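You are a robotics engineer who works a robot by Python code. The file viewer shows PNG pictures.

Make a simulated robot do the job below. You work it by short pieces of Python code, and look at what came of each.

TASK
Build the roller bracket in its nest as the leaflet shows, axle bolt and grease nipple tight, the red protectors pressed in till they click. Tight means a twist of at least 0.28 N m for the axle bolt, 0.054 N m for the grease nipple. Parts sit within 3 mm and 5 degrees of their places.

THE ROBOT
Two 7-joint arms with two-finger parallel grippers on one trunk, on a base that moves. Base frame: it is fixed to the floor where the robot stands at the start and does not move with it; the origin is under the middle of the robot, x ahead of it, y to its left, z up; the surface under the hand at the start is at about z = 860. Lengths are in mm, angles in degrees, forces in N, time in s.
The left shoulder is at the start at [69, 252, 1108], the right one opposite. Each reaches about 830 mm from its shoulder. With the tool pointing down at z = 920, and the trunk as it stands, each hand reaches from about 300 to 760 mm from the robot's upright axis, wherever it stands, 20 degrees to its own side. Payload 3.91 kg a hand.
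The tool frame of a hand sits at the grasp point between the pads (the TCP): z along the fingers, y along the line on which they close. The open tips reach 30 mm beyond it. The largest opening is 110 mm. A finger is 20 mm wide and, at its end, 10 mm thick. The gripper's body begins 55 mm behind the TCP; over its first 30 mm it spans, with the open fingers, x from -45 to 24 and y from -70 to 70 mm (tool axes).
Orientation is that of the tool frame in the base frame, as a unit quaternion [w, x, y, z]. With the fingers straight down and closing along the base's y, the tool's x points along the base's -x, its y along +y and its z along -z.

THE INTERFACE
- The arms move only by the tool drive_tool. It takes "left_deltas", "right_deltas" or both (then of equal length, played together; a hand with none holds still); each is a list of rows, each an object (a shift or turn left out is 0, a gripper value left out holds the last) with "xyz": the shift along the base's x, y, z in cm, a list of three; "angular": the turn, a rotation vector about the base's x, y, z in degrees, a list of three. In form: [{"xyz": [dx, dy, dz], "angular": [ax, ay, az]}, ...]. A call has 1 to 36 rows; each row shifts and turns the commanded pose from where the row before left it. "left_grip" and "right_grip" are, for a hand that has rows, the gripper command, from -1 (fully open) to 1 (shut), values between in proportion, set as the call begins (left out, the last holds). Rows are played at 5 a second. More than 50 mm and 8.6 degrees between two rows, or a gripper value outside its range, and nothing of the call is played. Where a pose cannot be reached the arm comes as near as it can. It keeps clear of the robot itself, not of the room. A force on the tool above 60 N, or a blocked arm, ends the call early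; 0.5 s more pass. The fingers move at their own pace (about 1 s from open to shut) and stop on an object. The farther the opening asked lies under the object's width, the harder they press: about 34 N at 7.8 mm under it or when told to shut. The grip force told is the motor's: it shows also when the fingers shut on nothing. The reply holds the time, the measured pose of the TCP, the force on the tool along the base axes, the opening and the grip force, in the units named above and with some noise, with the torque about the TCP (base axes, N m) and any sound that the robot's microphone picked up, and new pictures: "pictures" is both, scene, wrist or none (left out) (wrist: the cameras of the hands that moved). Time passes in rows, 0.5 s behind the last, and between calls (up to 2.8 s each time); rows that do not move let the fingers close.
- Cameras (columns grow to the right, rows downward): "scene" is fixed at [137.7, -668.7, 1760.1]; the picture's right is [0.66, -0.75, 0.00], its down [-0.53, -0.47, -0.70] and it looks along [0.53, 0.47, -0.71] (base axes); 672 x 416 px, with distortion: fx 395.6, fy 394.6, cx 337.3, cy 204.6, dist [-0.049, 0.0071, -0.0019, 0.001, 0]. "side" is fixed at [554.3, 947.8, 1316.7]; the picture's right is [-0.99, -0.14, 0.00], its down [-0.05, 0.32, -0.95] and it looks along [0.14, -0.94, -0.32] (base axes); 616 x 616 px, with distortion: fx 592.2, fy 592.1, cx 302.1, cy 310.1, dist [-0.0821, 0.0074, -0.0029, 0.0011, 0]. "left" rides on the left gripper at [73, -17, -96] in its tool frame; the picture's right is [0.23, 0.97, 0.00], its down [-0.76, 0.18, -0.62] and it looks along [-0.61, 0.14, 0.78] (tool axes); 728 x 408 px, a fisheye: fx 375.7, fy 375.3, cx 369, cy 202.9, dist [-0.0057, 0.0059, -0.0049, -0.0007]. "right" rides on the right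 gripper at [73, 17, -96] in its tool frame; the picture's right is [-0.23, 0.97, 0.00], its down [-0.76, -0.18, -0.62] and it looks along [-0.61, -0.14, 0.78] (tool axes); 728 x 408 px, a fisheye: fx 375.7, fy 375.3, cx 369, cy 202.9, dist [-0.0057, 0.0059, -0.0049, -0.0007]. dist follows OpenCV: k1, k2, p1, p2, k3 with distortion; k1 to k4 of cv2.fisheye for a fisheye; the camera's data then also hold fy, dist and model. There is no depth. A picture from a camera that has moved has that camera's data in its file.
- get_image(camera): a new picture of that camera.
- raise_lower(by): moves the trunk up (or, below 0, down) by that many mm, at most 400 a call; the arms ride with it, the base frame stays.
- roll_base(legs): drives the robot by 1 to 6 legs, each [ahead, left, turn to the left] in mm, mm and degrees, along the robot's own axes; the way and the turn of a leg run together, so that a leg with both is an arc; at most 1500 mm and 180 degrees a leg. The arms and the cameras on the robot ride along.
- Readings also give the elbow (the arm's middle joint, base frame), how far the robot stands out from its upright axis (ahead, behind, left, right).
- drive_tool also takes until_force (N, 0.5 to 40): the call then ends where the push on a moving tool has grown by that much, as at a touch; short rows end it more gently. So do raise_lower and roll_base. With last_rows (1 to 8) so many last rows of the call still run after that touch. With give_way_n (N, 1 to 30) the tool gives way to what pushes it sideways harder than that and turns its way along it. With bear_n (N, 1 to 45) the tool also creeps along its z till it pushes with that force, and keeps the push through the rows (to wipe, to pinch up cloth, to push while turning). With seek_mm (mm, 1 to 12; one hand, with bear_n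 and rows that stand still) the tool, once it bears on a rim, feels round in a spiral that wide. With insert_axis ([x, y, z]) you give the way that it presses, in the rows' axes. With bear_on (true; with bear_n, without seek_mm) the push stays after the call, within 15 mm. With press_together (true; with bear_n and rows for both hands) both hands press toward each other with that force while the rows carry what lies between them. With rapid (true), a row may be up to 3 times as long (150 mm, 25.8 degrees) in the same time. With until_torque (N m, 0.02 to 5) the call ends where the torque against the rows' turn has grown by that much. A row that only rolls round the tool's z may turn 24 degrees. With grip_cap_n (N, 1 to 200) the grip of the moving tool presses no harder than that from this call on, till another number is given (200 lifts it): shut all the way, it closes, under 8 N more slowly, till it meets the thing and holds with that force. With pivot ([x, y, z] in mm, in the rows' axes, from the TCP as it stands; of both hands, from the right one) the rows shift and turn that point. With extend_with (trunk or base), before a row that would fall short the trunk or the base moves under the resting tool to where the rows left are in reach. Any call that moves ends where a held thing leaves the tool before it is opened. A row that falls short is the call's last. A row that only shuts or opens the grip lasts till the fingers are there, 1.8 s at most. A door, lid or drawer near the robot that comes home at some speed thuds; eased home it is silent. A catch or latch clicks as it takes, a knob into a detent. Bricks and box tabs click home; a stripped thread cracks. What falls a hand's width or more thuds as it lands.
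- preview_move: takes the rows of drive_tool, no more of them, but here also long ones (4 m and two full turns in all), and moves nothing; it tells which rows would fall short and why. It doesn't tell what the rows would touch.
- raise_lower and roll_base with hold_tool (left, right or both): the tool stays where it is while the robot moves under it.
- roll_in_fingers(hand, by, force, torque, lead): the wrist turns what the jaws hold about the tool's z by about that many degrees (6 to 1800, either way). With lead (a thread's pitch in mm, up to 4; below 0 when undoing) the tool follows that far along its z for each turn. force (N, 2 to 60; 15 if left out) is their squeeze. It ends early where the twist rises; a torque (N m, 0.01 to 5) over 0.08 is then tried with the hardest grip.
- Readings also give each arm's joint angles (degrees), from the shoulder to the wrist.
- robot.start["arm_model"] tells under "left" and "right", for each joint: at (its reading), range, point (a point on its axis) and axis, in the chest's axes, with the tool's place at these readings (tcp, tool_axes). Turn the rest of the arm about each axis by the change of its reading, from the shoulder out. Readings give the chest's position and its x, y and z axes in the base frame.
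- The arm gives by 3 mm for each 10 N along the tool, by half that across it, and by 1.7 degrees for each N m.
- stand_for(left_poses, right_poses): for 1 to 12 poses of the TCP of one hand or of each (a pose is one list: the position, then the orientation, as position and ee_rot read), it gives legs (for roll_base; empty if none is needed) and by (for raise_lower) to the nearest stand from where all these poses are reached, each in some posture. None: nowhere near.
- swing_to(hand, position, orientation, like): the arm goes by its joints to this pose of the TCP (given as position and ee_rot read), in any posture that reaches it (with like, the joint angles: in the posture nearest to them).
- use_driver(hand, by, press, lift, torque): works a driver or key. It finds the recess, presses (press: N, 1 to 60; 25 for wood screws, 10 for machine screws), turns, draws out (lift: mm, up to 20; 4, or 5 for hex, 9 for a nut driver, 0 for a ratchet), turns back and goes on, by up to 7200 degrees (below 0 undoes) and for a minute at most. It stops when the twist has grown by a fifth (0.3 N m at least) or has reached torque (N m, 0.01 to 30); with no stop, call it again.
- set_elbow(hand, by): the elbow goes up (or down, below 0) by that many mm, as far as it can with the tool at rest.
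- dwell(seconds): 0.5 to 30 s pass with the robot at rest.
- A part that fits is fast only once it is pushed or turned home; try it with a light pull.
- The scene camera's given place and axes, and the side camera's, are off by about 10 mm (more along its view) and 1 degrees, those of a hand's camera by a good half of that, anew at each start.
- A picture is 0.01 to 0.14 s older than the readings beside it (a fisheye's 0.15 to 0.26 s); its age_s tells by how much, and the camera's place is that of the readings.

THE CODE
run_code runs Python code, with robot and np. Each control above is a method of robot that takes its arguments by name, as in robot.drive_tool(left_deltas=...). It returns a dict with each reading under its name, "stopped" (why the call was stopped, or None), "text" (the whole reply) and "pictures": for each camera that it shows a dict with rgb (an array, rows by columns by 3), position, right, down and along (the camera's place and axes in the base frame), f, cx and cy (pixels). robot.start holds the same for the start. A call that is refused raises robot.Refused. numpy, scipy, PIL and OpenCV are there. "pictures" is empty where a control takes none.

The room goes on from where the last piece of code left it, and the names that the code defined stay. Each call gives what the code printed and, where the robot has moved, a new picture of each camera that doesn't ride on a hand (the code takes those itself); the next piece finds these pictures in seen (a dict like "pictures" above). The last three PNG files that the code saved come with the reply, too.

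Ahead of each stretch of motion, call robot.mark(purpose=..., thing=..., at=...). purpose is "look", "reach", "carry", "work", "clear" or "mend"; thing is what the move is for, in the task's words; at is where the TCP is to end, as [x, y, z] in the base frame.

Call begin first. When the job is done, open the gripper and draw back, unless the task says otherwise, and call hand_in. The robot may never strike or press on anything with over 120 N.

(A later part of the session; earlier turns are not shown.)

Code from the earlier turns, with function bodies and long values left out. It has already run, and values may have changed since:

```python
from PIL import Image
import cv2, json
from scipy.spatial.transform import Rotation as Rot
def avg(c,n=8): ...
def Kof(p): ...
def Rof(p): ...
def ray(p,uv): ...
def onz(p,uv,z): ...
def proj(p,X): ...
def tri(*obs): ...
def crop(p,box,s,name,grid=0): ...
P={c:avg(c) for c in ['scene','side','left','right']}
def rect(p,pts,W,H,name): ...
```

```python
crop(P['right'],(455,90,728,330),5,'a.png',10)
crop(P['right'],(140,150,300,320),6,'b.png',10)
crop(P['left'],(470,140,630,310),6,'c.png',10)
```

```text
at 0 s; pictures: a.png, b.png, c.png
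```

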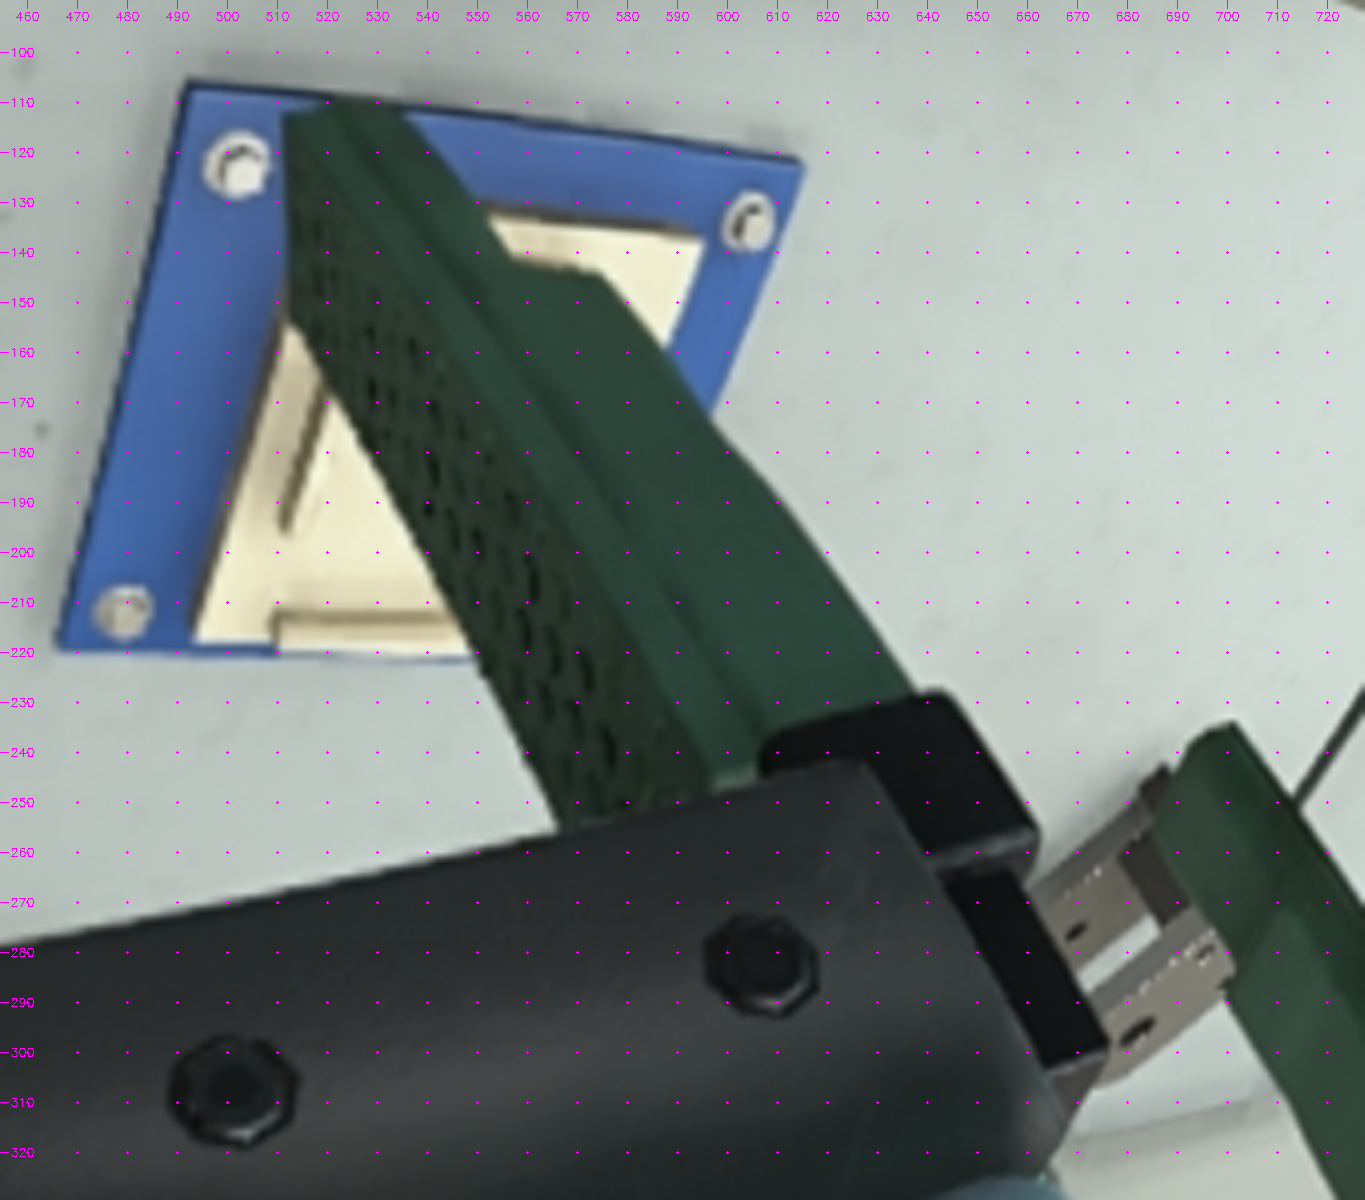

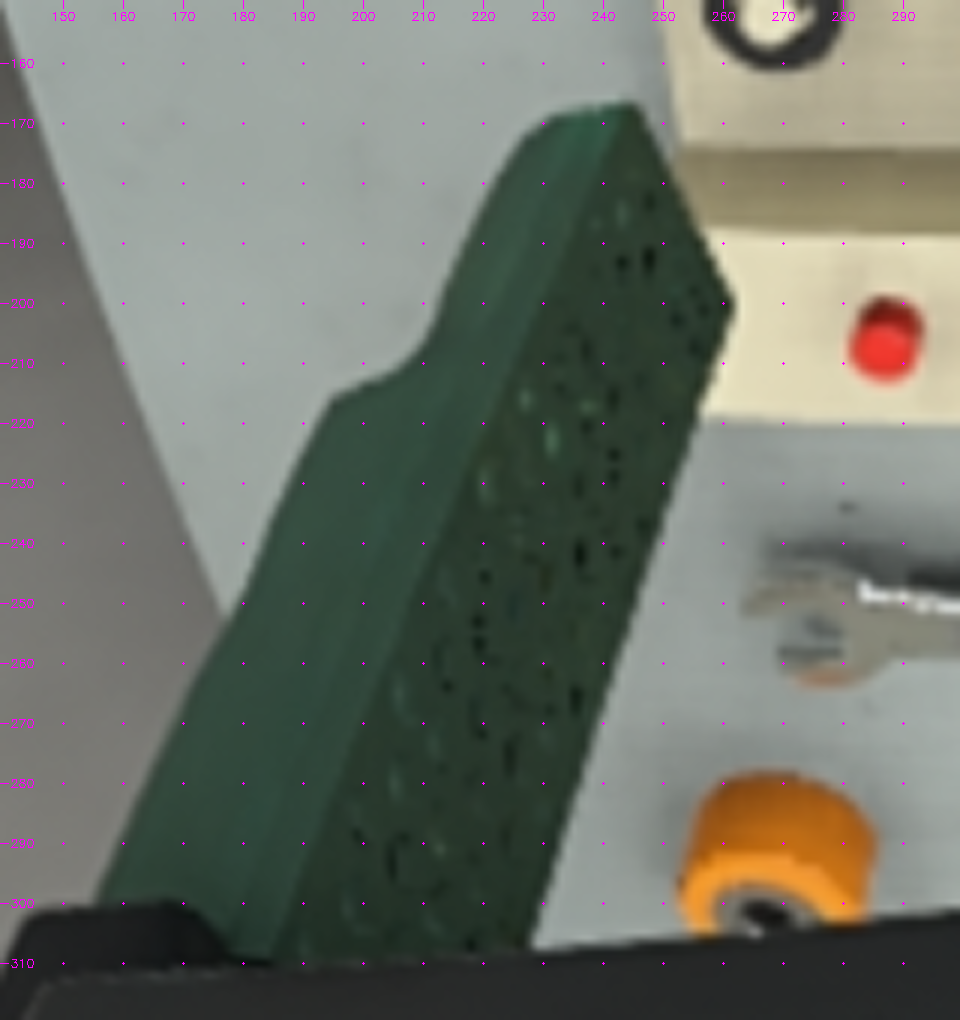

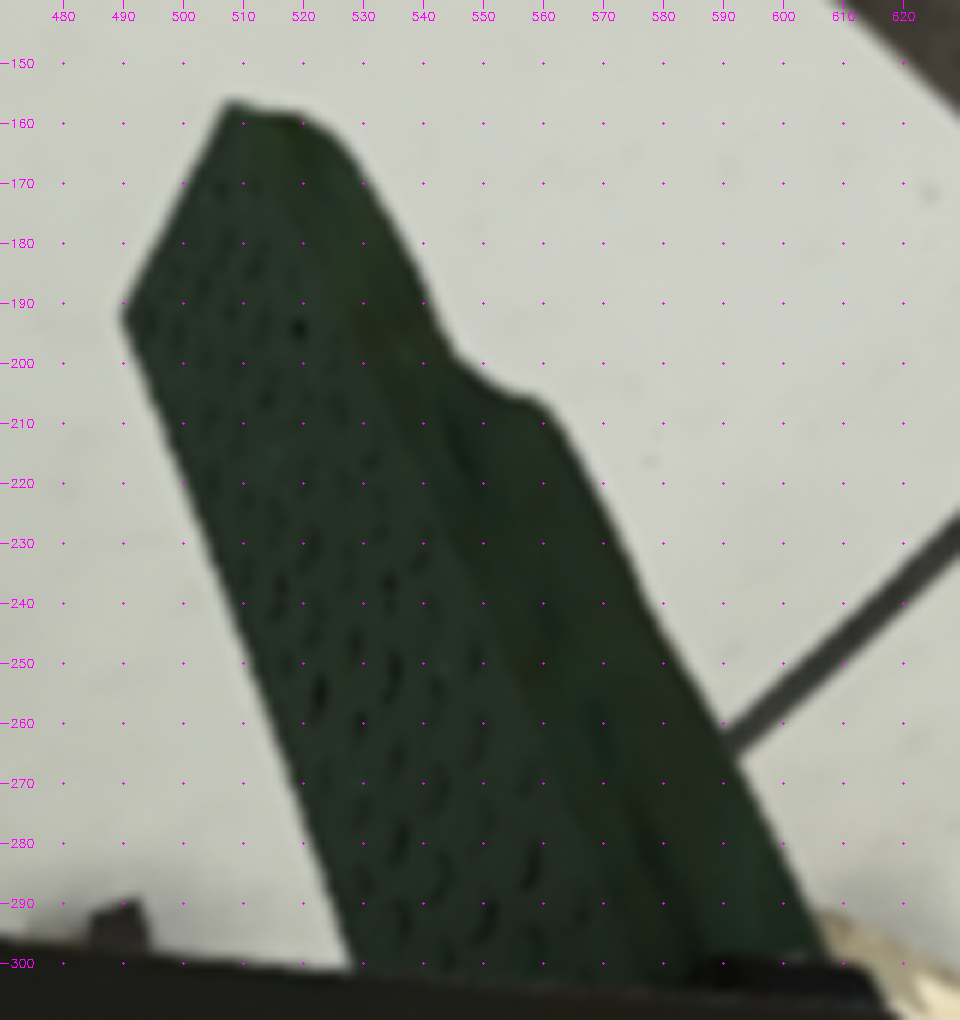

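```python
from scipy.optimize import least_squares
def q2R(q): return Rot.from_quat([q[1],q[2],q[3],q[0]]).as_matrix()
def R2q(R):
    q=Rot.from_matrix(R).as_quat(); return [q[3],q[0],q[1],q[2]]
r=robot.get_image(camera='right'); print(r['text']); print(r.keys())
d=robot.start
MOUNT={}
for h in ['left','right']:
    R=q2R(d[h+'_ee_rot']); t=np.array(d[h+'_position']); p=P[h]
    print(h,R.T@(p['position']-t), (Rof(p)@R).round(4).tolist())
for i in range(4):
    r=robot.get_image(camera='right'); p=r['pictures']['right']; print(p['position'],p['along'].tolist(),r.get('right_position'),r.get('right_ee_rot'))
```

```text
taken
dict_keys(['stopped', 'text', 'taken', 'pictures'])
left [ 73.2  -17.79 -94.76] [[0.228, 0.9737, 0.0014], [-0.7601, 0.1789, -0.6247], [-0.6084, 0.1414, 0.7808]]
right [ 72.2  16.7 -94. ] [[-0.2273, 0.9738, -0.0005], [-0.7613, -0.178, -0.6234], [-0.6073, -0.1413, 0.7818]]
[ 248.1 -273.3 1284.4] [0.6073, -0.1413, -0.7818] None None
[ 248.1 -273.3 1284.4] [0.6073, -0.1413, -0.7818] None None
[ 248.1 -273.3 1284.4] [0.6073, -0.1413, -0.7818] None None
[ 248.1 -273.3 1284.4] [0.6073, -0.1413, -0.7818] None None
at 0 s; pictures: none, as the robot has not moved
```

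```python
def mkmount(sg):
    al=np.array([-0.6077,0.1414*sg,0.7815]); al/=np.linalg.norm(al)
    ri=np.array([0.2270*sg,0.9739,0]); ri-=al*(ri@al); ri/=np.linalg.norm(ri)
    return np.array([73,-17*sg,-95.]),np.array([ri,np.cross(al,ri),al])
MOUNT={'left':mkmount(1),'right':mkmount(-1)}
def toolcam(h):
    p=dict(P[h]); t,R=MOUNT[h]; p['position']=t; p['right'],p['down'],p['along']=R; p['cam']=h; return p
for c in P: P[c]['cam']=c
CAL={c:np.zeros(6) for c in P}
def cor(p,cal=None):
    v=(cal or CAL)[p['cam']]; q=dict(p); R=Rof(p)
    q['position']=p['position']+v[:3]@R
    q['right'],q['down'],q['along']=Rot.from_rotvec(np.radians(v[3:])).as_matrix()@R
    return q
def cv(x0,y0,s): return lambda X,Y:(X/s+x0-.5,Y/s+y0-.5)
sd,sc,rt,lf=cv(295,260,8),cv(240,205,5),cv(235,100,5),cv(0,0,3.5)
sd2,sc2,rt2=cv(50,380,9),cv(250,110,18),cv(455,90,5)
OBS=[]
def add(name,side=None,scene=None,right=None,left=None):
    for c,uv in [('side',side),('scene',scene),('right',right),('left',left)]:
        if uv is not None: OBS.append((name,P[c],uv))
add('bolt',sd(674,157),sc(478,352),rt(877,704),lf(375,418))
add('peg1',sd(906,485),sc(356,504),rt(899,282),lf(543,149))
add('peg2',sd(960,415),sc(423,598),rt(652,273),lf(405,97))
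add('bush',sd(1014,298),sc(496,686),rt(399,293),lf(258,63))
add('peg4',sd(1060,290),sc(574,810),rt(165,263),lf(170,15))
add('red1',sd(775,240),sc(606,575),rt(447,549),lf(236,255))
add('red2',sd(819,195),sc(670,657),rt(261,545),lf(151,217))
add('nip',sd(725,270),None,rt(653,570),lf(333,305))
add('roller',sd(183,101),sc(1130,525),rt(163,1013),lf(87,592))
add('trayA',sd(1003,598),sc(270,511),rt(1020,136),lf(665,74))
add('trayB',sd(1191,325),sc(549,926),rt(55,117))
add('blkA',sd(714,434),sc(400,403),rt(999,467),lf(563,308))
add('blkB',sd(523,408),None,rt(972,622),lf(540,437))
add('blkC',sd(940,194),sc(699,795),None,lf(85,119))
add('blkD',sd(768,177),sc(795,729),None,lf(78,237))
add('blueFR',sd(1081,699),sc(150,450),rt2(190,90),lf(866,53))
add('blueFL',sd(881,1028),None,rt2(807,166),lf(1404,301))
add('blueBL',sd(65,880),sc(279,72),None,lf(1163,689))
add('blueBR',None,sc(455,290),rt2(60,652))
add('nestFR',sd(958,690),sc(154,366),None,lf(931,165))
add('nestFL',sd(829,887),None,rt2(706,239),lf(1274,322))
add('nestBL',sd(198,775),sc(281,108),None,lf(1092,644))
add('nestBR',None,sc(391,242),rt2(193,642),lf(795,517))
add('bHole',sd2(390,200),sc2(596,347),rt2(1137,1032))
add('bS1',sd2(315,372),sc2(371,281))
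add('bS2',sd2(641,286),sc2(348,421),rt2(1205,953))
add('bF1',sd2(185,530),sc2(232,217))
add('bF2',sd2(895,340),sc2(175,500))
add('bF3',sd2(941,785),sc2(222,806))
add('bLow',None,sc2(623,597),rt2(1076,932))
FING=[('right',(10,55,30),rt2(282,117)),('right',(-10,55,30),rt2(288,318)),('right',(10,-55,30),cv(140,150,6)(635,102)),('right',(-10,-55,30),cv(140,150,6)(737,305)),
('left',(10,55,30),cv(470,140,6)(228,99)),('left',(-10,55,30),cv(470,140,6)(120,316)),('left',(10,-55,30),lf(807,346))]
for h,X,uv in FING: print(h,X,proj(toolcam(h),X),np.array(uv))
PT={}
EXTRA=[]
def BA(verbose=True):
    names=sorted({o[0] for o in OBS}); cams=list(CAL)
    for n in names:
        if n not in PT: PT[n]=tri(*[(cor(p),uv) for m,p,uv in OBS if m==n])[0]
    x0=np.concatenate([CAL[c] for c in cams]+[PT[n] for n in names])
    groups={}
    for n,p,uv in OBS: groups.setdefault(id(p),[p,[],[]]); groups[id(p)][1].append(names.index(n)); groups[id(p)][2].append(uv)
    def f(x):
        cal={c:x[6*i:6*i+6] for i,c in enumerate(cams)}; X=x[24:].reshape(-1,3); res=[]
        for p,ix,uv in groups.values(): res.append(((proj(cor(p,cal),X[ix])-np.array(uv))/0.5).ravel())
        for h,T,uv in FING: res.append((proj(cor(toolcam(h),cal),T)-uv)/1.5)
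        for c in cams:
            s=[7,7,12,.8,.8,.8] if c in('scene','side') else [4,4,6,.5,.5,.5]
            res.append(cal[c]/s)
        D=dict(zip(names,X))
        for e in EXTRA: res.append(np.atleast_1d(e(D)))
        return np.concatenate(res)
    s=least_squares(f,x0,loss='soft_l1',f_scale=2)
    for i,c in enumerate(cams): CAL[c]=s.x[6*i:6*i+6]
    for n,X in zip(names,s.x[24:].reshape(-1,3)): PT[n]=X
    print('cost',s.cost,CAL)
    if verbose:
        for n in names: print(n,PT[n],[round(float(np.linalg.norm(proj(cor(p),PT[n])-uv)),1) for m,p,uv in OBS if m==n])
        for h,T,uv in FING: print(h,T,proj(cor(toolcam(h)),T)-uv)
def level(ns,s=0.3): return lambda D:(np.array([D[n][2] for n in ns])-np.mean([D[n][2] for n in ns]))/s
EXTRA+= [level(['blueFR','blueFL','blueBL','blueBR']),level(['nestFR','nestFL','nestBL','nestBR']),level(['blkA','blkB','blkC','blkD']),level(['trayA','trayB']),level(['bHole','bS1','bS2']),level(['bF1','bF2']),level(['red1','red2']),lambda D:(D['bF3'][2]-860)/3]
BA()
```

```text
right (10, 55, 30) [506.28 104.53] [510.9 112.9]
right (-10, 55, 30) [507.99 149.26] [512.1 153.1]
right (10, -55, 30) [232.51 160.75] [245.33 166.5 ]
right (-10, -55, 30) [251.29 198.21] [262.33 200.33]
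left (10, 55, 30) [505.49 160.75] [507.5 156. ]
left (-10, 55, 30) [486.71 198.21] [489.5  192.17]
left (10, -55, 30) [231.72 104.53] [230.07  98.36]
cost 19.663828580369096 {'scene': array([ 8.01, -2.93,  4.49, -0.51, -0.45, -0.48]), 'side': array([ 1.65,  2.29,  1.93,  0.28, -0.06,  0.07]), 'left': array([0.02, 1.29, 1.89, 0.3 , 0.11, 0.  ]), 'right': array([-3.35, -1.44, -5.2 ,  0.  ,  0.14, -0.06])}
bF1 [921.73 374.38 934.49] [0.1, 0.2]
bF2 [846.34 307.38 934.42] [0.2, 0.3]
bF3 [846.36 307.49 858.65] [0.0, 0.1]
bHole [937.62 282.13 935.76] [0.0, 0.2, 0.2]
bLow [937.97 281.48 872.89] [0.1, 0.1]
bS1 [923.6  333.19 935.81] [0.1, 0.1]
bS2 [888.01 301.23 935.78] [0.1, 0.3, 0.1]
blkA [ 550.39 -260.19  895.4 ] [0.4, 0.4, 0.3, 0.3]
blkB [ 603.52 -273.86  895.41] [0.3, 0.2, 0.2]
blkC [ 484.74 -501.31  895.4 ] [0.3, 0.2, 0.3]
blkD [ 537.35 -516.12  895.38] [0.6, 0.2, 0.4]
blueBL [692.56 -24.36 862.72] [0.1, 0.3, 0.1]
blueBR [ 639.79 -215.83  862.69] [0.6, 0.3]
blueFL [509.68  25.94 862.76] [0.2, 0.4, 0.3]
blueFR [ 457.86 -165.91  862.72] [0.3, 0.5, 0.3, 0.3]
bolt [ 565.15 -300.65  960.38] [0.2, 0.1, 0.1, 0.2]
bush [ 465.26 -398.12  892.67] [0.6, 0.2, 0.4, 0.2]
nestBL [666.02 -55.74 876.23] [0.3, 0.3, 0.2]
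nestBR [ 633.04 -175.89  876.17] [0.4, 0.1, 0.2]
nestFL [521.45 -16.02 876.12] [0.1, 0.5, 0.4]
nestFR [ 489.36 -135.85  876.11] [0.2, 0.3, 0.0]
nip [ 550.63 -353.35  911.98] [0.3, 0.2, 0.4]
peg1 [ 498.71 -276.93  878.22] [0.3, 0.1, 0.3, 0.3]
peg2 [ 482.26 -337.62  877.98] [0.1, 0.2, 0.1, 0.1]
peg4 [ 448.36 -459.39  878.83] [0.3, 0.1, 0.2, 0.4]
red1 [ 536.33 -406.08  906.18] [0.2, 0.4, 0.3, 0.2]
red2 [ 522.93 -454.4   906.18] [0.2, 0.3, 0.4, 0.5]
roller [ 732.23 -581.16  892.95] [0.3, 0.3, 0.3, 0.1]
trayA [ 473.07 -238.59  861.07] [0.2, 0.1, 0.2, 0.3]
trayB [ 407.09 -479.74  861.2 ] [0.7, 0.3, 0.4]
right (10, 55, 30) [-0.3  -1.18]
right (-10, 55, 30) [-0.2   1.37]
right (10, -55, 30) [-0.43 -1.09]
right (-10, -55, 30) [0.42 1.32]
left (10, 55, 30) [ 0.25 -0.79]
left (-10, 55, 30) [-0.75  1.1 ]
left (10, -55, 30) [ 0.75 -0.26]
at 0 s; pictures: none, as the robot has not moved
```

```python
def frame(o,deg):
    a=np.radians(deg); return np.array(o,float),np.array([[np.cos(a),-np.sin(a),0],[np.sin(a),np.cos(a),0],[0,0,1]])
def W(F,X): return F[0]+np.array(X,float)@F[1].T
def L(F,X): return (np.array(X,float)-F[0])@F[1]
def ortho(p,F,z,xr,yr,s=5,grid=10):
    # picture: local x up, local y left
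    xs=np.arange(xr[1],xr[0],-1/s); ys=np.arange(yr[1],yr[0],-1/s)
    G=np.stack(np.meshgrid(xs,ys,indexing='ij'),-1); X=W(F,np.c_[G.reshape(-1,2),np.full(G.shape[0]*G.shape[1],z)])
    q=cor(p)
    if q['model']=='fisheye': uv=proj(q,X)
    else:
        c=(X-q['position'])@Rof(q).T; x=c[:,0]/c[:,2]; y=c[:,1]/c[:,2]; k=q['dist']; r2=x*x+y*y; g=1+k[0]*r2+k[1]*r2*r2
        uv=np.c_[q['f']*(x*g+2*k[2]*x*y+k[3]*(r2+2*x*x))+q['cx'],q['fy']*(y*g+k[2]*(r2+2*y*y)+2*k[3]*x*y)+q['cy']]
    uv=uv.reshape(G.shape).astype(np.float32)
    a=cv2.remap(p['rgb'],uv[...,0],uv[...,1],cv2.INTER_CUBIC)
    for x in range(int(np.ceil(xr[0]/grid))*grid,int(xr[1]),grid):
        Y=int(round((xr[1]-x)*s)); cv2.putText(a,str(x),(0,Y+4),0,.35,(255,0,255),1)
        for y in range(int(np.ceil(yr[0]/grid))*grid,int(yr[1]),grid):
            Xp=int(round((yr[1]-y)*s)); cv2.circle(a,(Xp,Y),1,(255,0,255) if x and y else (0,255,255),-1); cv2.putText(a,str(y),(Xp-10,10),0,.35,(255,0,255),1)
    return a
def save(name,*ims):
    H=max(i.shape[0] for i in ims)
    Image.fromarray(np.hstack([np.pad(i,((0,H-i.shape[0]),(0,4),(0,0))) for i in ims])).save(name)
FB=frame([*PT['bHole'][:2],0],180-48.3)
FN=frame([577.5,-95.9,0],-15.3)
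save('a.png',ortho(P['side'],FB,935.7,(-60,90),(-70,70)),ortho(P['scene'],FB,935.7,(-60,90),(-70,70)))
save('b.png',ortho(P['left'],FN,876.1,(-90,90),(-70,70)),ortho(P['scene'],FN,876.1,(-90,90),(-70,70)))
print('edge',[L(FN,onz(cor(P['right']),uv,858.6)) for uv in [(114,41),(360,21),(600,51)]])
print('robot in nest frame',L(FN,[0,0,0]))
for a,b in zip([[349.3,99.7],[452.5,168],[399,259.7],[312.8,181.3]],[[114.5,230.5],[228,196.5],[289.5,310],[201,383]]):
    X,e=tri((cor(P['scene']),a),(cor(P['side']),b)); print('leaflet',X,L(FN,X),e)
print('wall',L(FN,onz(cor(P['scene']),(567,331),858.6)),L(FN,onz(cor(P['scene']),(313,112),858.6)))
for n in ['bHole','roller','peg1','peg2','bush','peg4','bolt','nip','red1','red2']: print(n,L(FN,PT[n]))
crop(P['scene'],(0,50,340,416),3,'c.png')
```

```text
edge [array([-192.7 , -593.29,  858.6 ]), array([-193.25, -269.03,  858.6 ]), array([-194.44,   38.9 ,  858.6 ])]
robot in nest frame [-582.34  -59.89    0.  ]
leaflet [1006.25   25.81 1120.09] [ 381.44  230.53 1120.09] [1.3, 1.3]
leaflet [ 919.72 -385.19 1120.05] [ 406.43 -188.74 1120.05] [1.4, 1.4]
leaflet [ 773.1  -356.83  860.78] [ 257.52 -200.07  860.78] [1.6, 1.6]
leaflet [858.19  57.11 862.03] [230.37 221.66 862.03] [0.4, 0.4]
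wall [ 463.55 -603.52  858.6 ] [462.25 603.66 858.6 ]
bHole [247.6  459.66 935.76]
roller [ 277.29 -427.23  892.95]
peg1 [ -28.23 -195.4   878.22]
peg2 [ -28.08 -258.29  877.98]
bush [ -28.52 -321.13  892.67]
peg4 [ -28.64 -384.68  878.83]
bolt [  42.11 -200.75  960.38]
nip [  42.02 -255.42  911.98]
red1 [  42.14 -310.05  906.18]
red2 [  41.97 -360.19  906.18]
at 0 s; pictures: a.png, b.png, c.png
```

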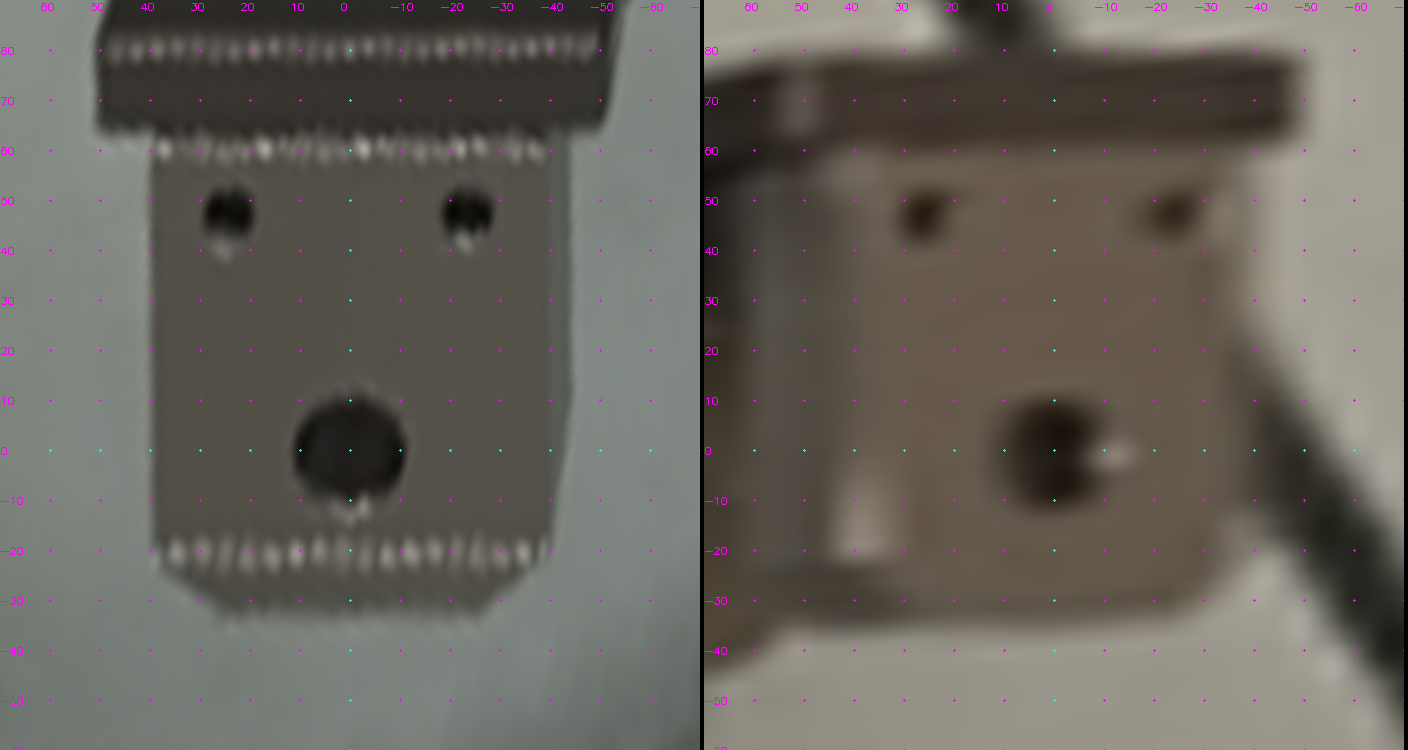

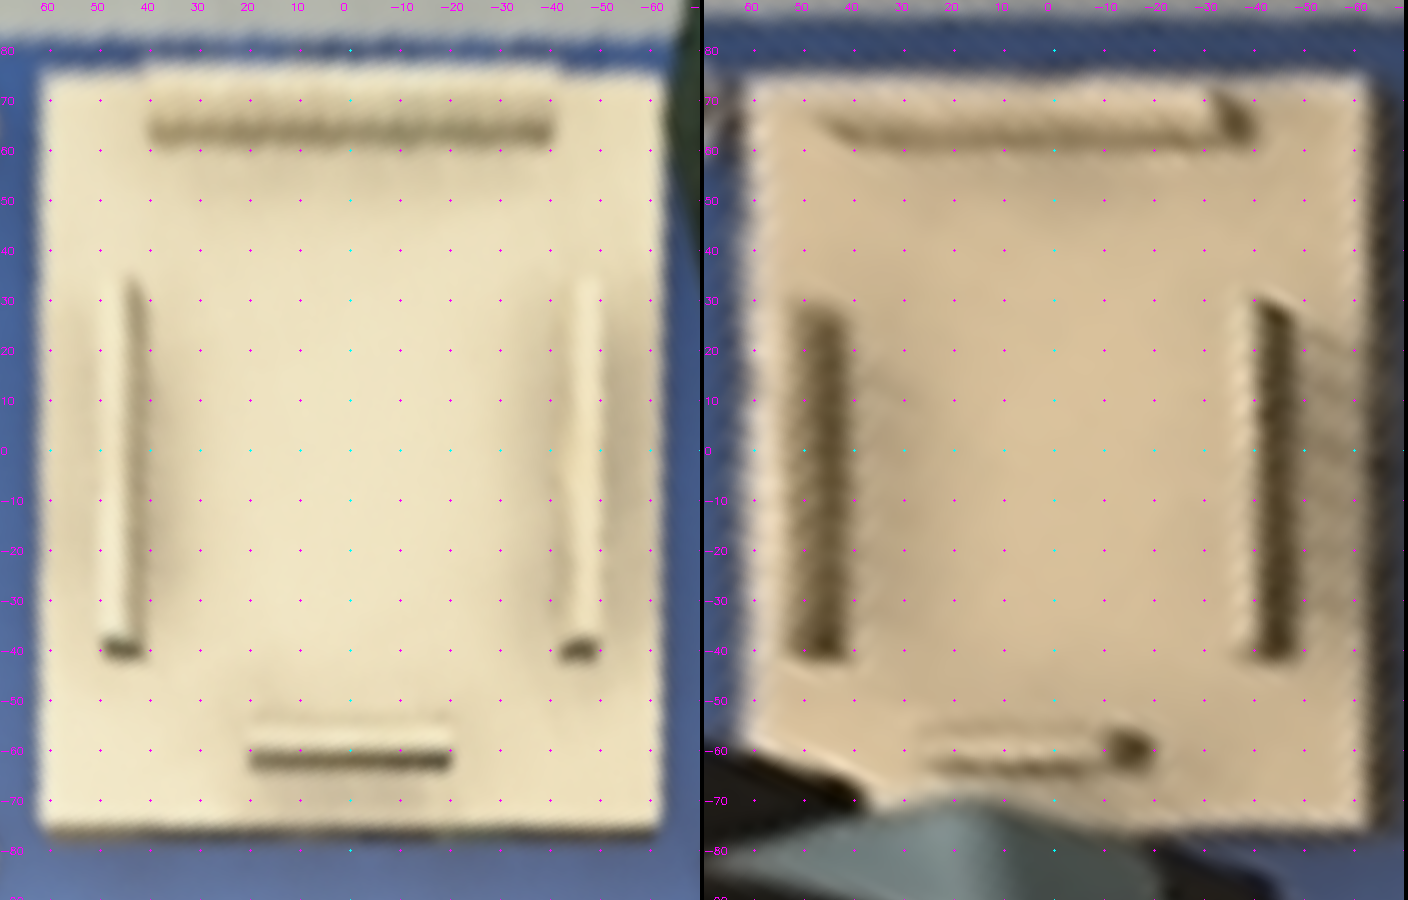

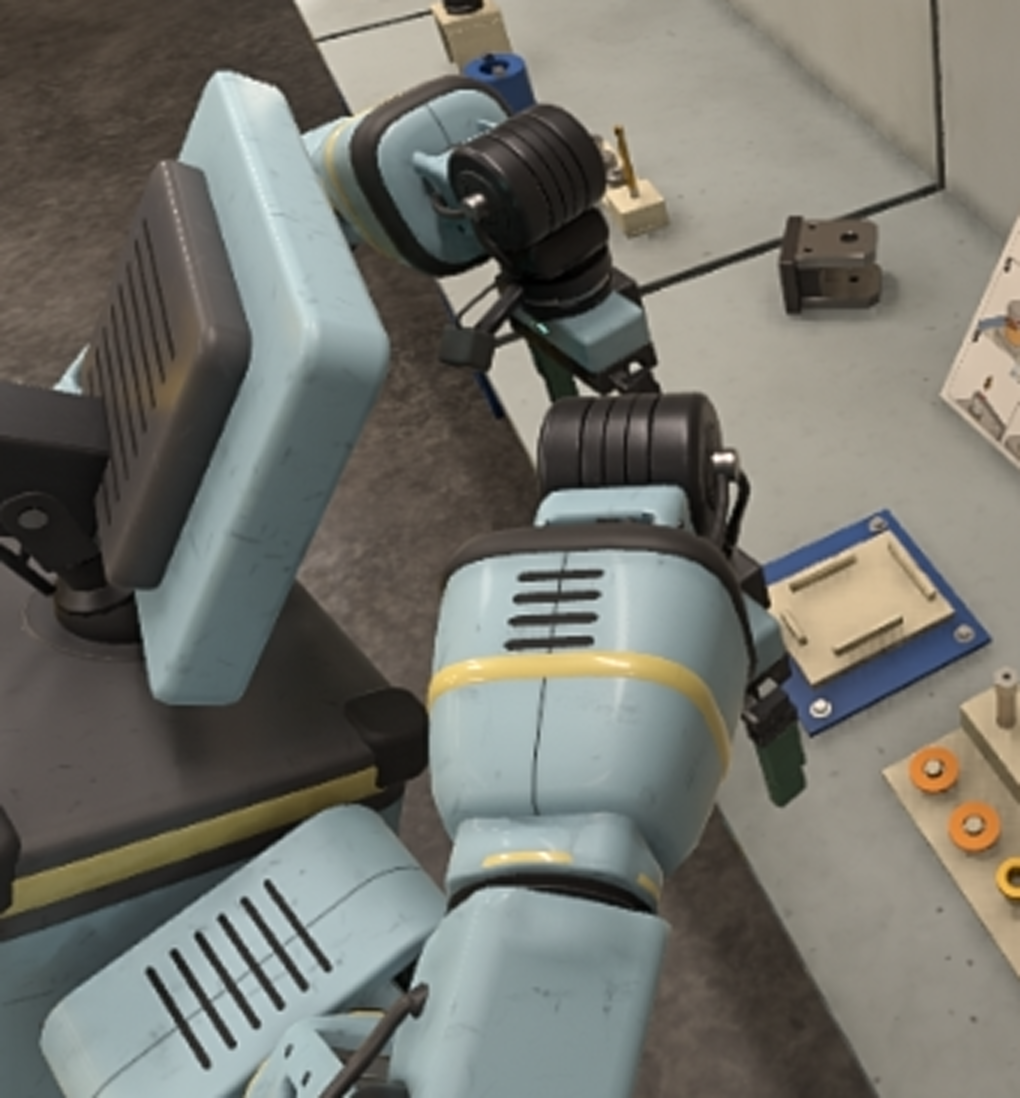

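```python
def Rz(a): return Rot.from_euler('z',a,degrees=True).as_matrix()
def Rdown(xhead):   # fingers down, tool x (camera side) toward heading xhead
    return Rz(xhead)@np.array([[1,0,0],[0,-1,0],[0,0,-1.]])
def Rtilt(head,th): # fingers toward heading head, th degrees below level, camera on top
    t=np.radians(th); z=np.array([np.cos(t),0,-np.sin(t)]); x=np.array([np.sin(t),0,np.cos(t)])
    return Rz(head)@np.c_[x,np.cross(z,x),z]
def pose(p,R): return [float(v) for v in p]+[float(v) for v in R2q(R)]
gB=W(FB,[38,0,940]); print(gB)
def sf(**k):
    r=robot.stand_for(**k); print(r['text'].replace('\n',' | ')); return r
sf(left_poses=[pose(gB,Rdown(131.7)),pose(gB+[0,0,90],Rdown(131.7))])
gN=W(FN,[17,0,958])
sf(left_poses=[pose(gN,Rdown(-15.3))])
sf(left_poses=[pose(gB,Rdown(131.7)),pose(gB+[0,0,90],Rdown(131.7)),pose(gN,Rdown(-15.3))])
hN=W(FN,[-21,0,890])
R1=Rtilt(-15.3,25)
sf(right_poses=[pose(hN-R1@[-8,0,25],R1)])
Rr=Rtilt(-25,25)
sf(right_poses=[pose(PT['roller']-[0,0,17]-Rr@[0,0,20],Rr)])
sf(right_poses=[pose(hN+[0,0,100],Rdown(165))])
r=robot.preview_move(left_deltas=[{'xyz':list((gB-robot.start['left_position'])/10),'angular':[0,0,-48.3]}]); print(r['text'])
```

```text
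[912.34 310.51 940.  ]
legs: [[300.0, 0.0, 0.0], [0.0, 0.0, -15.0]] | by: 0.0
legs: [[150.0, 0.0, 0.0]] | by: 0.0
legs: [[300.0, 0.0, 0.0], [0.0, 0.0, -15.0]] | by: 0.0
legs: [] | by: 0.0
legs: [[75.0, 0.0, 0.0]] | by: 0.0
legs: [] | by: 0.0
left hand would fall short: row 1 (row 1: joint 7 at its end (1 is at the shoulder); short by 326.0 mm and 24.0 degrees; no clear posture reaches the last pose from here; it does with the base 300.0 mm ahead and 0.0 to the left; with extend_with the robot looks for a place from which the rows are in reach)
at 0 s; pictures: scene, side
```

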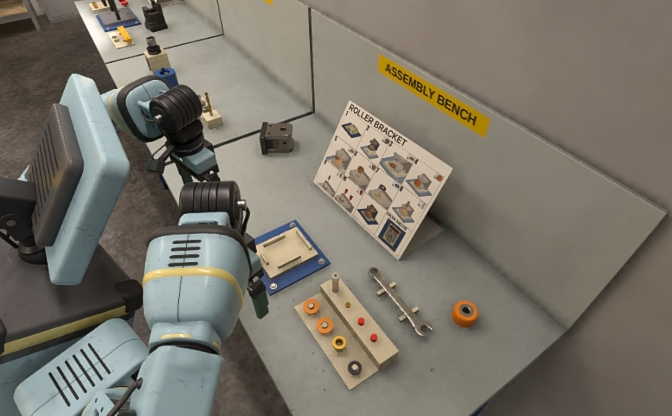

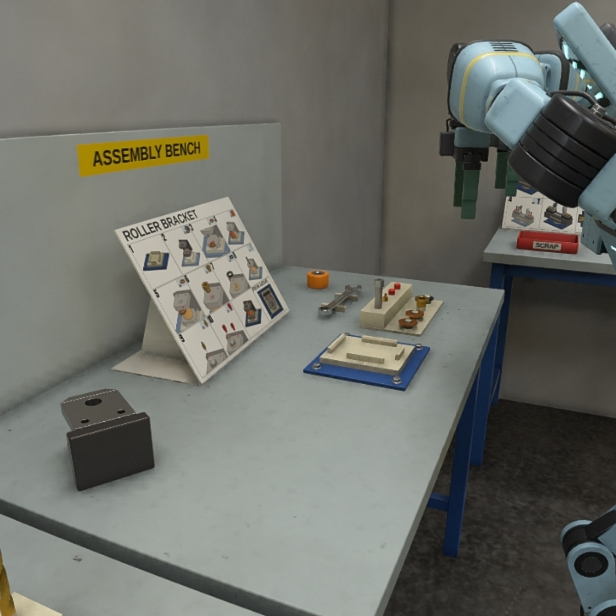

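```python
import time
AM=robot.start['arm_model']
def fk(h,q,allp=False):
    m=AM[h]; R=np.eye(3); t=np.zeros(3); pts=[]
    for i in range(7):
        a=np.array(m['axis'][i]); a=a/np.linalg.norm(a); p=np.array(m['point'][i]); pts.append((R@p+t,R@a))
        Ri=Rot.from_rotvec(a*np.radians(q[i]-m['at'][i])).as_matrix()
        t=R@(p-Ri@p)+t; R=R@Ri
    out=(R@np.array(m['tcp'])+t, R@np.array(m['tool_axes']).T)
    return (*out,pts) if allp else out
ST=dict(robot.start)
def hyp(S,p,R):  # pose as seen from stand S (frame), for testing from the start stand
    return L(S,p),S[1].T@R
def path_rows(p0,R0,way):
    rows=[]
    for p,R in way:
        rows.append({'xyz':[float(v) for v in (p-p0)/10],'angular':[float(v) for v in np.degrees(Rot.from_matrix(R@R0.T).as_rotvec())]}); p0,R0=p,R
    return rows
def tcp_for(X,R,off): return np.array(X,float)-R@np.array(off,float)
def N(x,y,z): return W(FN,[x,y,z])
def test(S):
    out={}
    def ok(h,p,R):
        r=robot.stand_for(**{h+'_poses':[pose(*hyp(S,p,R))]}); return '+' if r.get('legs')==[] and r.get('by')==0 else '-'
    out['brk']=ok('left',gB,Rdown(-48.3))+ok('left',gB+[0,0,70],Rdown(-48.3))+ok('left',gN,Rdown(164.7))
    for nm,h,X,heads in [('w1','right',N(-28,-195,874),[-30,0,30]),('w2','right',N(-28,-258,874),[-30,0,30]),('ins','right',hN,[0,20,45]),('rol','right',N(277,-427,870),[-13,0,15]),('Lw1','left',N(-28,-195,874),[-45,-20,0]),('Lins','left',hN,[-45,-20,0])]:
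        out[nm]=''.join(ok(h,tcp_for(X,Rtilt(a-15.3,25),[-7,0,25]),Rtilt(a-15.3,25)) for a in heads)
    return out
t0=time.time()
for x,y,hd in [(-450,0,-15),(-450,-40,-25),(-480,0,-25),(-420,0,-15)]:
    print(x,y,hd,test(frame(N(x,y,0),hd-15.3)),round(time.time()-t0))
crop(P['side'],(380,300,616,616),4,'a.png')
```

```text
-450 0 -15 {'brk': '--+', 'w1': '+++', 'w2': '+++', 'ins': '+++', 'rol': '---', 'Lw1': '+++', 'Lins': '--+'} 7
-450 -40 -25 {'brk': '--+', 'w1': '+++', 'w2': '+++', 'ins': '+++', 'rol': '---', 'Lw1': '+++', 'Lins': '---'} 13
-480 0 -25 {'brk': '--+', 'w1': '+++', 'w2': '+++', 'ins': '+++', 'rol': '---', 'Lw1': '+++', 'Lins': '---'} 19
-420 0 -15 {'brk': '--+', 'w1': '+-+', 'w2': '+-+', 'ins': '+++', 'rol': '---', 'Lw1': '++-', 'Lins': '--+'} 25
at 0 s; pictures: scene, side, a.png
```

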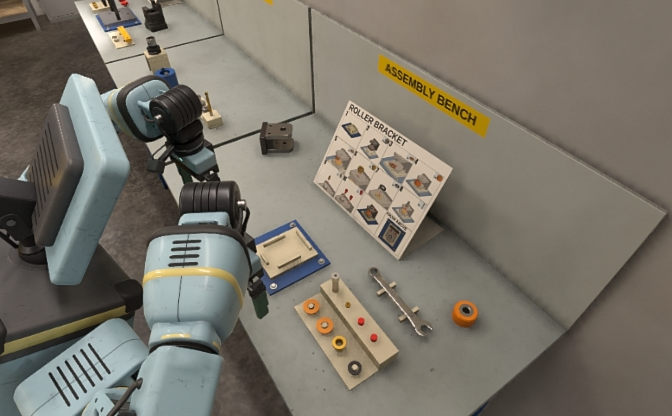

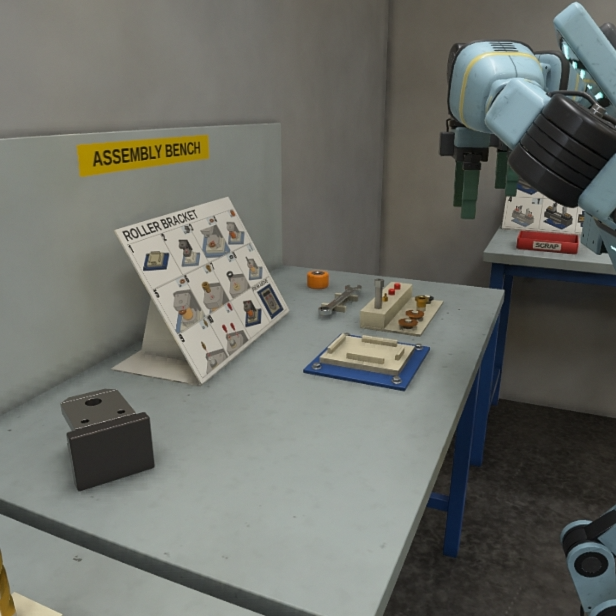

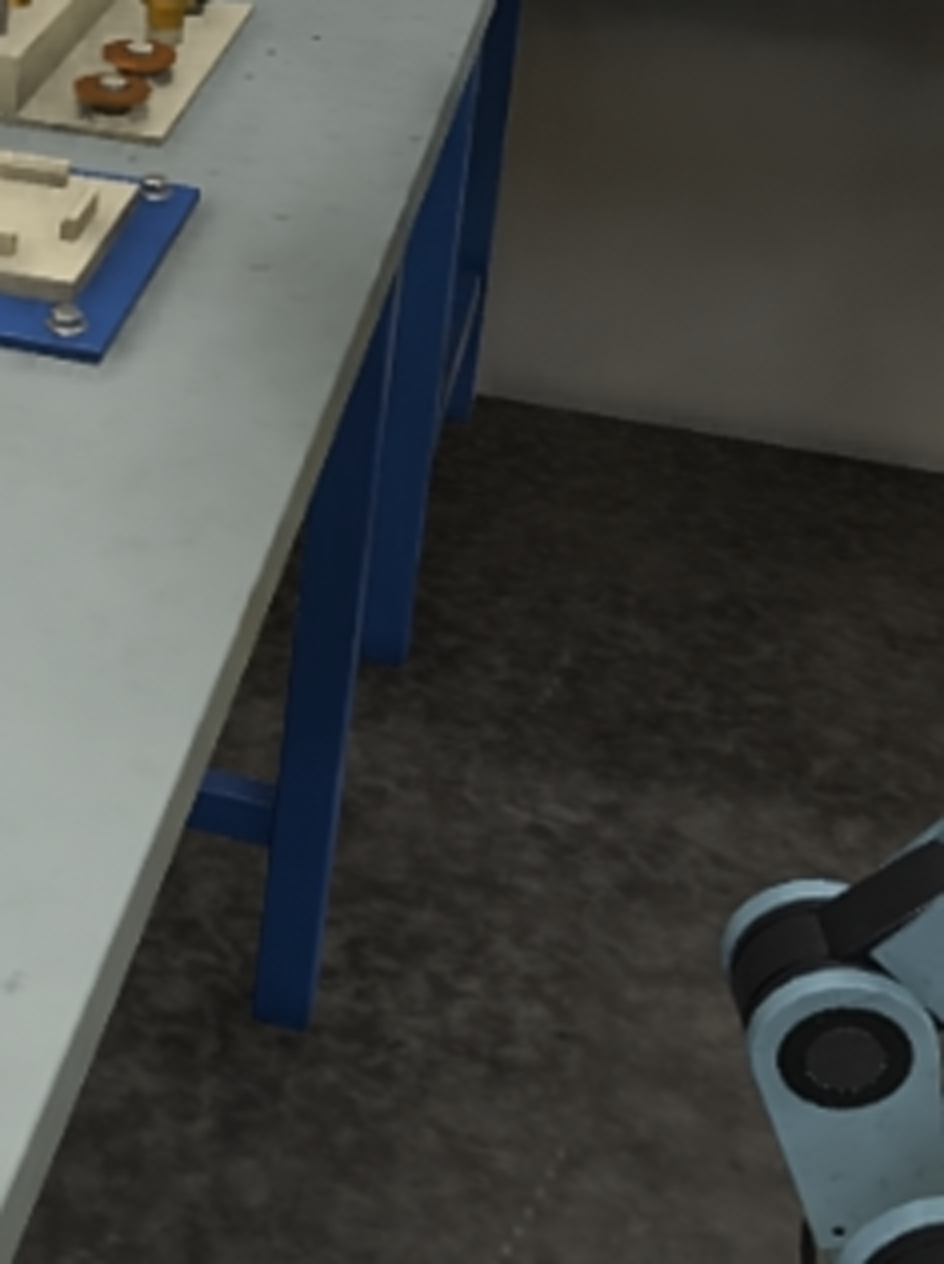

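```python
def chest(st=None):
    st=st or ST; return np.array(st['chest position']),np.array(st['chest axes']).T
C0=chest()
for h in ['left','right']:
    p,R=fk(h,ST[h+'_joint angles']); print(C0[0]+C0[1]@p, ST[h+'_position'])
for e in [2,10,20,30,40,60,120,144]:
    q=list(AM['left']['at']); q[3]=e; pts=fk('left',q,True)[2]; print(e,np.linalg.norm(pts[5][0]-pts[1][0]))
def ony(p,uv,y):
    d=ray(p,uv); return p['position']+d*(y-p['position'][1])/d[1]
s=cv(380,300,4)
print('knee',ony(cor(P['side']),s(845,1058),70),ony(cor(P['side']),s(748,1040),70),ony(cor(P['side']),s(724,950),-70))
print('leg',L(FN,onz(cor(P['side']),s(305,1030),0)),L(FN,onz(cor(P['right']),(585,20),0)))
def ik(h,p,R,q0,C=None,wt=0.02):
    C=C or chest(); pc=C[1].T@(np.array(p)-C[0]); Rc=C[1].T@R; rg=np.array(AM[h]['range']); q0=np.clip(q0,rg[:,0]+.5,rg[:,1]-.5)
    def f(q):
        a,B=fk(h,q); return np.r_[a-pc,3*np.degrees(Rot.from_matrix(B@Rc.T).as_rotvec()),wt*(q-q0)]
    s=least_squares(f,q0,bounds=(rg[:,0],rg[:,1]),max_nfev=40); 
    pts=fk(h,s.x,True)[2]
    return s.x,np.linalg.norm(s.fun[:6]),C[0]+C[1]@pts[3][0]
print(onz(cor(P['scene']),(143,227),1200),onz(cor(P['scene']),(143,227),1150))
```

```text
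[ 431.2   -29.32 1188.13] [431.4, -28.1, 1189.5]
[ 320.74 -290.89 1189.28] [320.3, -290.0, 1190.4]
2 640.9207129145785
10 642.7668964119764
20 640.6783100662515
30 633.7215789192256
40 621.949909102473
60 584.358199368798
120 372.5852003286702
144 255.96278808448503
knee [161.29  70.   557.16] [204.92  70.   563.69] [170.9  -70.   500.29]
leg [-156.84 -526.3     0.  ] [-140.01  538.87    0.  ]
[ 280.05  -61.73 1200.  ] [ 291.95   -7.21 1150.  ]
at 0 s; pictures: none, as the robot has not moved
```

```python
def interp(p0,R0,p1,R1,dp=45,da=8):
    rv=Rot.from_matrix(R1@R0.T).as_rotvec(); n=int(max(1,np.ceil(np.linalg.norm(p1-p0)/dp),np.ceil(np.degrees(np.linalg.norm(rv))/da)))
    return [(p0+(p1-p0)*i/n,Rot.from_rotvec(rv*i/n).as_matrix()@R0) for i in range(1,n+1)]
def sim(h,way,q=None,C=None,show=True):
    C=C or chest(); q=np.array(ST[h+'_joint angles'] if q is None else q,float); a,B=fk(h,q); p0,R0=C[0]+C[1]@a,C[1]@B
    for p,R in way:
        em=0
        for pp,RR in interp(p0,R0,p,R,60,15):
            q,e,el=ik(h,pp,RR,q,C); em=max(em,e)
        if show: print('  ',p.round(),q.round(),'err %.1f'%em,'elbow',el.round())
        p0,R0=p,R
    return q
def prev(h,way,S=None):
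    if S is not None: way=[hyp(S,*w) for w in way]
    r=robot.preview_move(**{h+'_deltas':path_rows(np.array(ST[h+'_position']),q2R(ST[h+'_ee_rot']),way)}); print(r['text'])
for x,y,hd in [(-420,0,-15),(-400,100,0)]:
    S=frame(N(x,y,0),hd-15.3)
    for a in [-48.3,131.7]:
        print(x,y,hd,a)
        way=[(gB+[0,0,80],Rdown(a)),(gB,Rdown(a)),(N(80,330,1000),Rdown(a-60)),(gN+[0,0,40],Rdown(a-147)),(gN,Rdown(a-147))]
        sim('left',[hyp(S,*w) for w in way]); prev('left',way,S)
```

```text
-420 0 -15 -48.3
   [ 490.  629. 1020.] [ 141.   72. -103.   64.  -87.  101.  -26.] err 0.0 elbow [ 195.  557. 1152.]
   [490. 629. 940.] [ 133.   74. -106.   67.  -86.   90.  -25.] err 0.0 elbow [ 188.  562. 1129.]
   [ 398.  448. 1000.] [142.  85. -99. 116. -82. 101. -47.] err 0.0 elbow [ 126.  580. 1126.]
   [422. 113. 998.] [135.  34. -93. 117. -76.  89. -83.] err 0.0 elbow [ 351.  413. 1184.]
   [422. 113. 958.] [131.  34. -96. 118. -81.  86. -82.] err 0.0 elbow [ 355.  414. 1164.]
every row is in reach
-420 0 -15 131.7
   [ 490.  629. 1020.] [ 170.   74. -138.   86.  -90.   89. -172.] err 77.2 elbow [ 156.  566. 1178.]
   [490. 629. 940.] [ 166.   74. -147.   88.  -92.   76. -172.] err 73.5 elbow [ 161.  566. 1169.]
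   [ 398.  448. 1000.] [ 170.   73. -135.  135.  -95.   95. -172.] err 126.9 elbow [ 162.  562. 1187.]
   [422. 113. 998.] [ 170.   13. -147.  140. -149.   25. -172.] err 138.6 elbow [ 296.  312. 1345.]
   [422. 113. 958.] [ 170.    6. -147.  140. -143.   28. -172.] err 119.0 elbow [ 299.  268. 1349.]
left hand would fall short: row 1, 2, 3, 4, 5 (row 1: joint 6, 7 at its end (1 is at the shoulder); short by 149.0 mm and 5.0 degrees; another posture of the arm reaches the last pose; with extend_with the robot looks for a place from which the rows are in reach)
-400 100 0 -48.3
   [ 616.  380. 1020.] [ 138.   44. -105.   65.  -77.   94.  -13.] err 0.0 elbow [ 319.  460. 1183.]
   [616. 380. 940.] [ 131.   45. -107.   69.  -79.   85.  -11.] err 0.0 elbow [ 320.  467. 1150.]
   [ 480.  230. 1000.] [ 139.   48. -101.  109.  -76.   90.  -33.] err 0.0 elbow [ 300.  480. 1184.]
   [ 417. -100.  998.] [133.  -2. -91.  89. -76.  89. -89.] err 0.0 elbow [ 391.  208. 1186.]
   [ 417. -100.  958.] [130.  -2. -94.  90. -79.  86. -89.] err 0.0 elbow [ 395.  207. 1166.]
every row is in reach
-400 100 0 131.7
   [ 616.  380. 1020.] [ 131.   49.  -91.   79.  -90.   96. -172.] err 44.6 elbow [ 307.  481. 1155.]
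   [616. 380. 940.] [ 129.   49. -102.   81.  -90.   84. -172.] err 42.2 elbow [ 306.  484. 1141.]
   [ 480.  230. 1000.] [ 170.   35. -140.  130.  -92.   56. -172.] err 92.8 elbow [ 267.  424. 1313.]
   [ 417. -100.  998.] [ 170.  -23. -147.   83. -164.  -57. -150.] err 113.2 elbow [ 278.  106. 1324.]
   [ 417. -100.  958.] [ 170.  -23. -147.   91. -164.  -45. -152.] err 50.8 elbow [ 278.  106. 1324.]
left hand would fall short: row 1, 2, 3, 4, 5 (row 1: joint 7 at its end (1 is at the shoulder); short by 78.0 mm and 5.0 degrees; another posture of the arm reaches the last pose; with extend_with the robot looks for a place from which the rows are in reach)
at 0 s; pictures: scene, side
```

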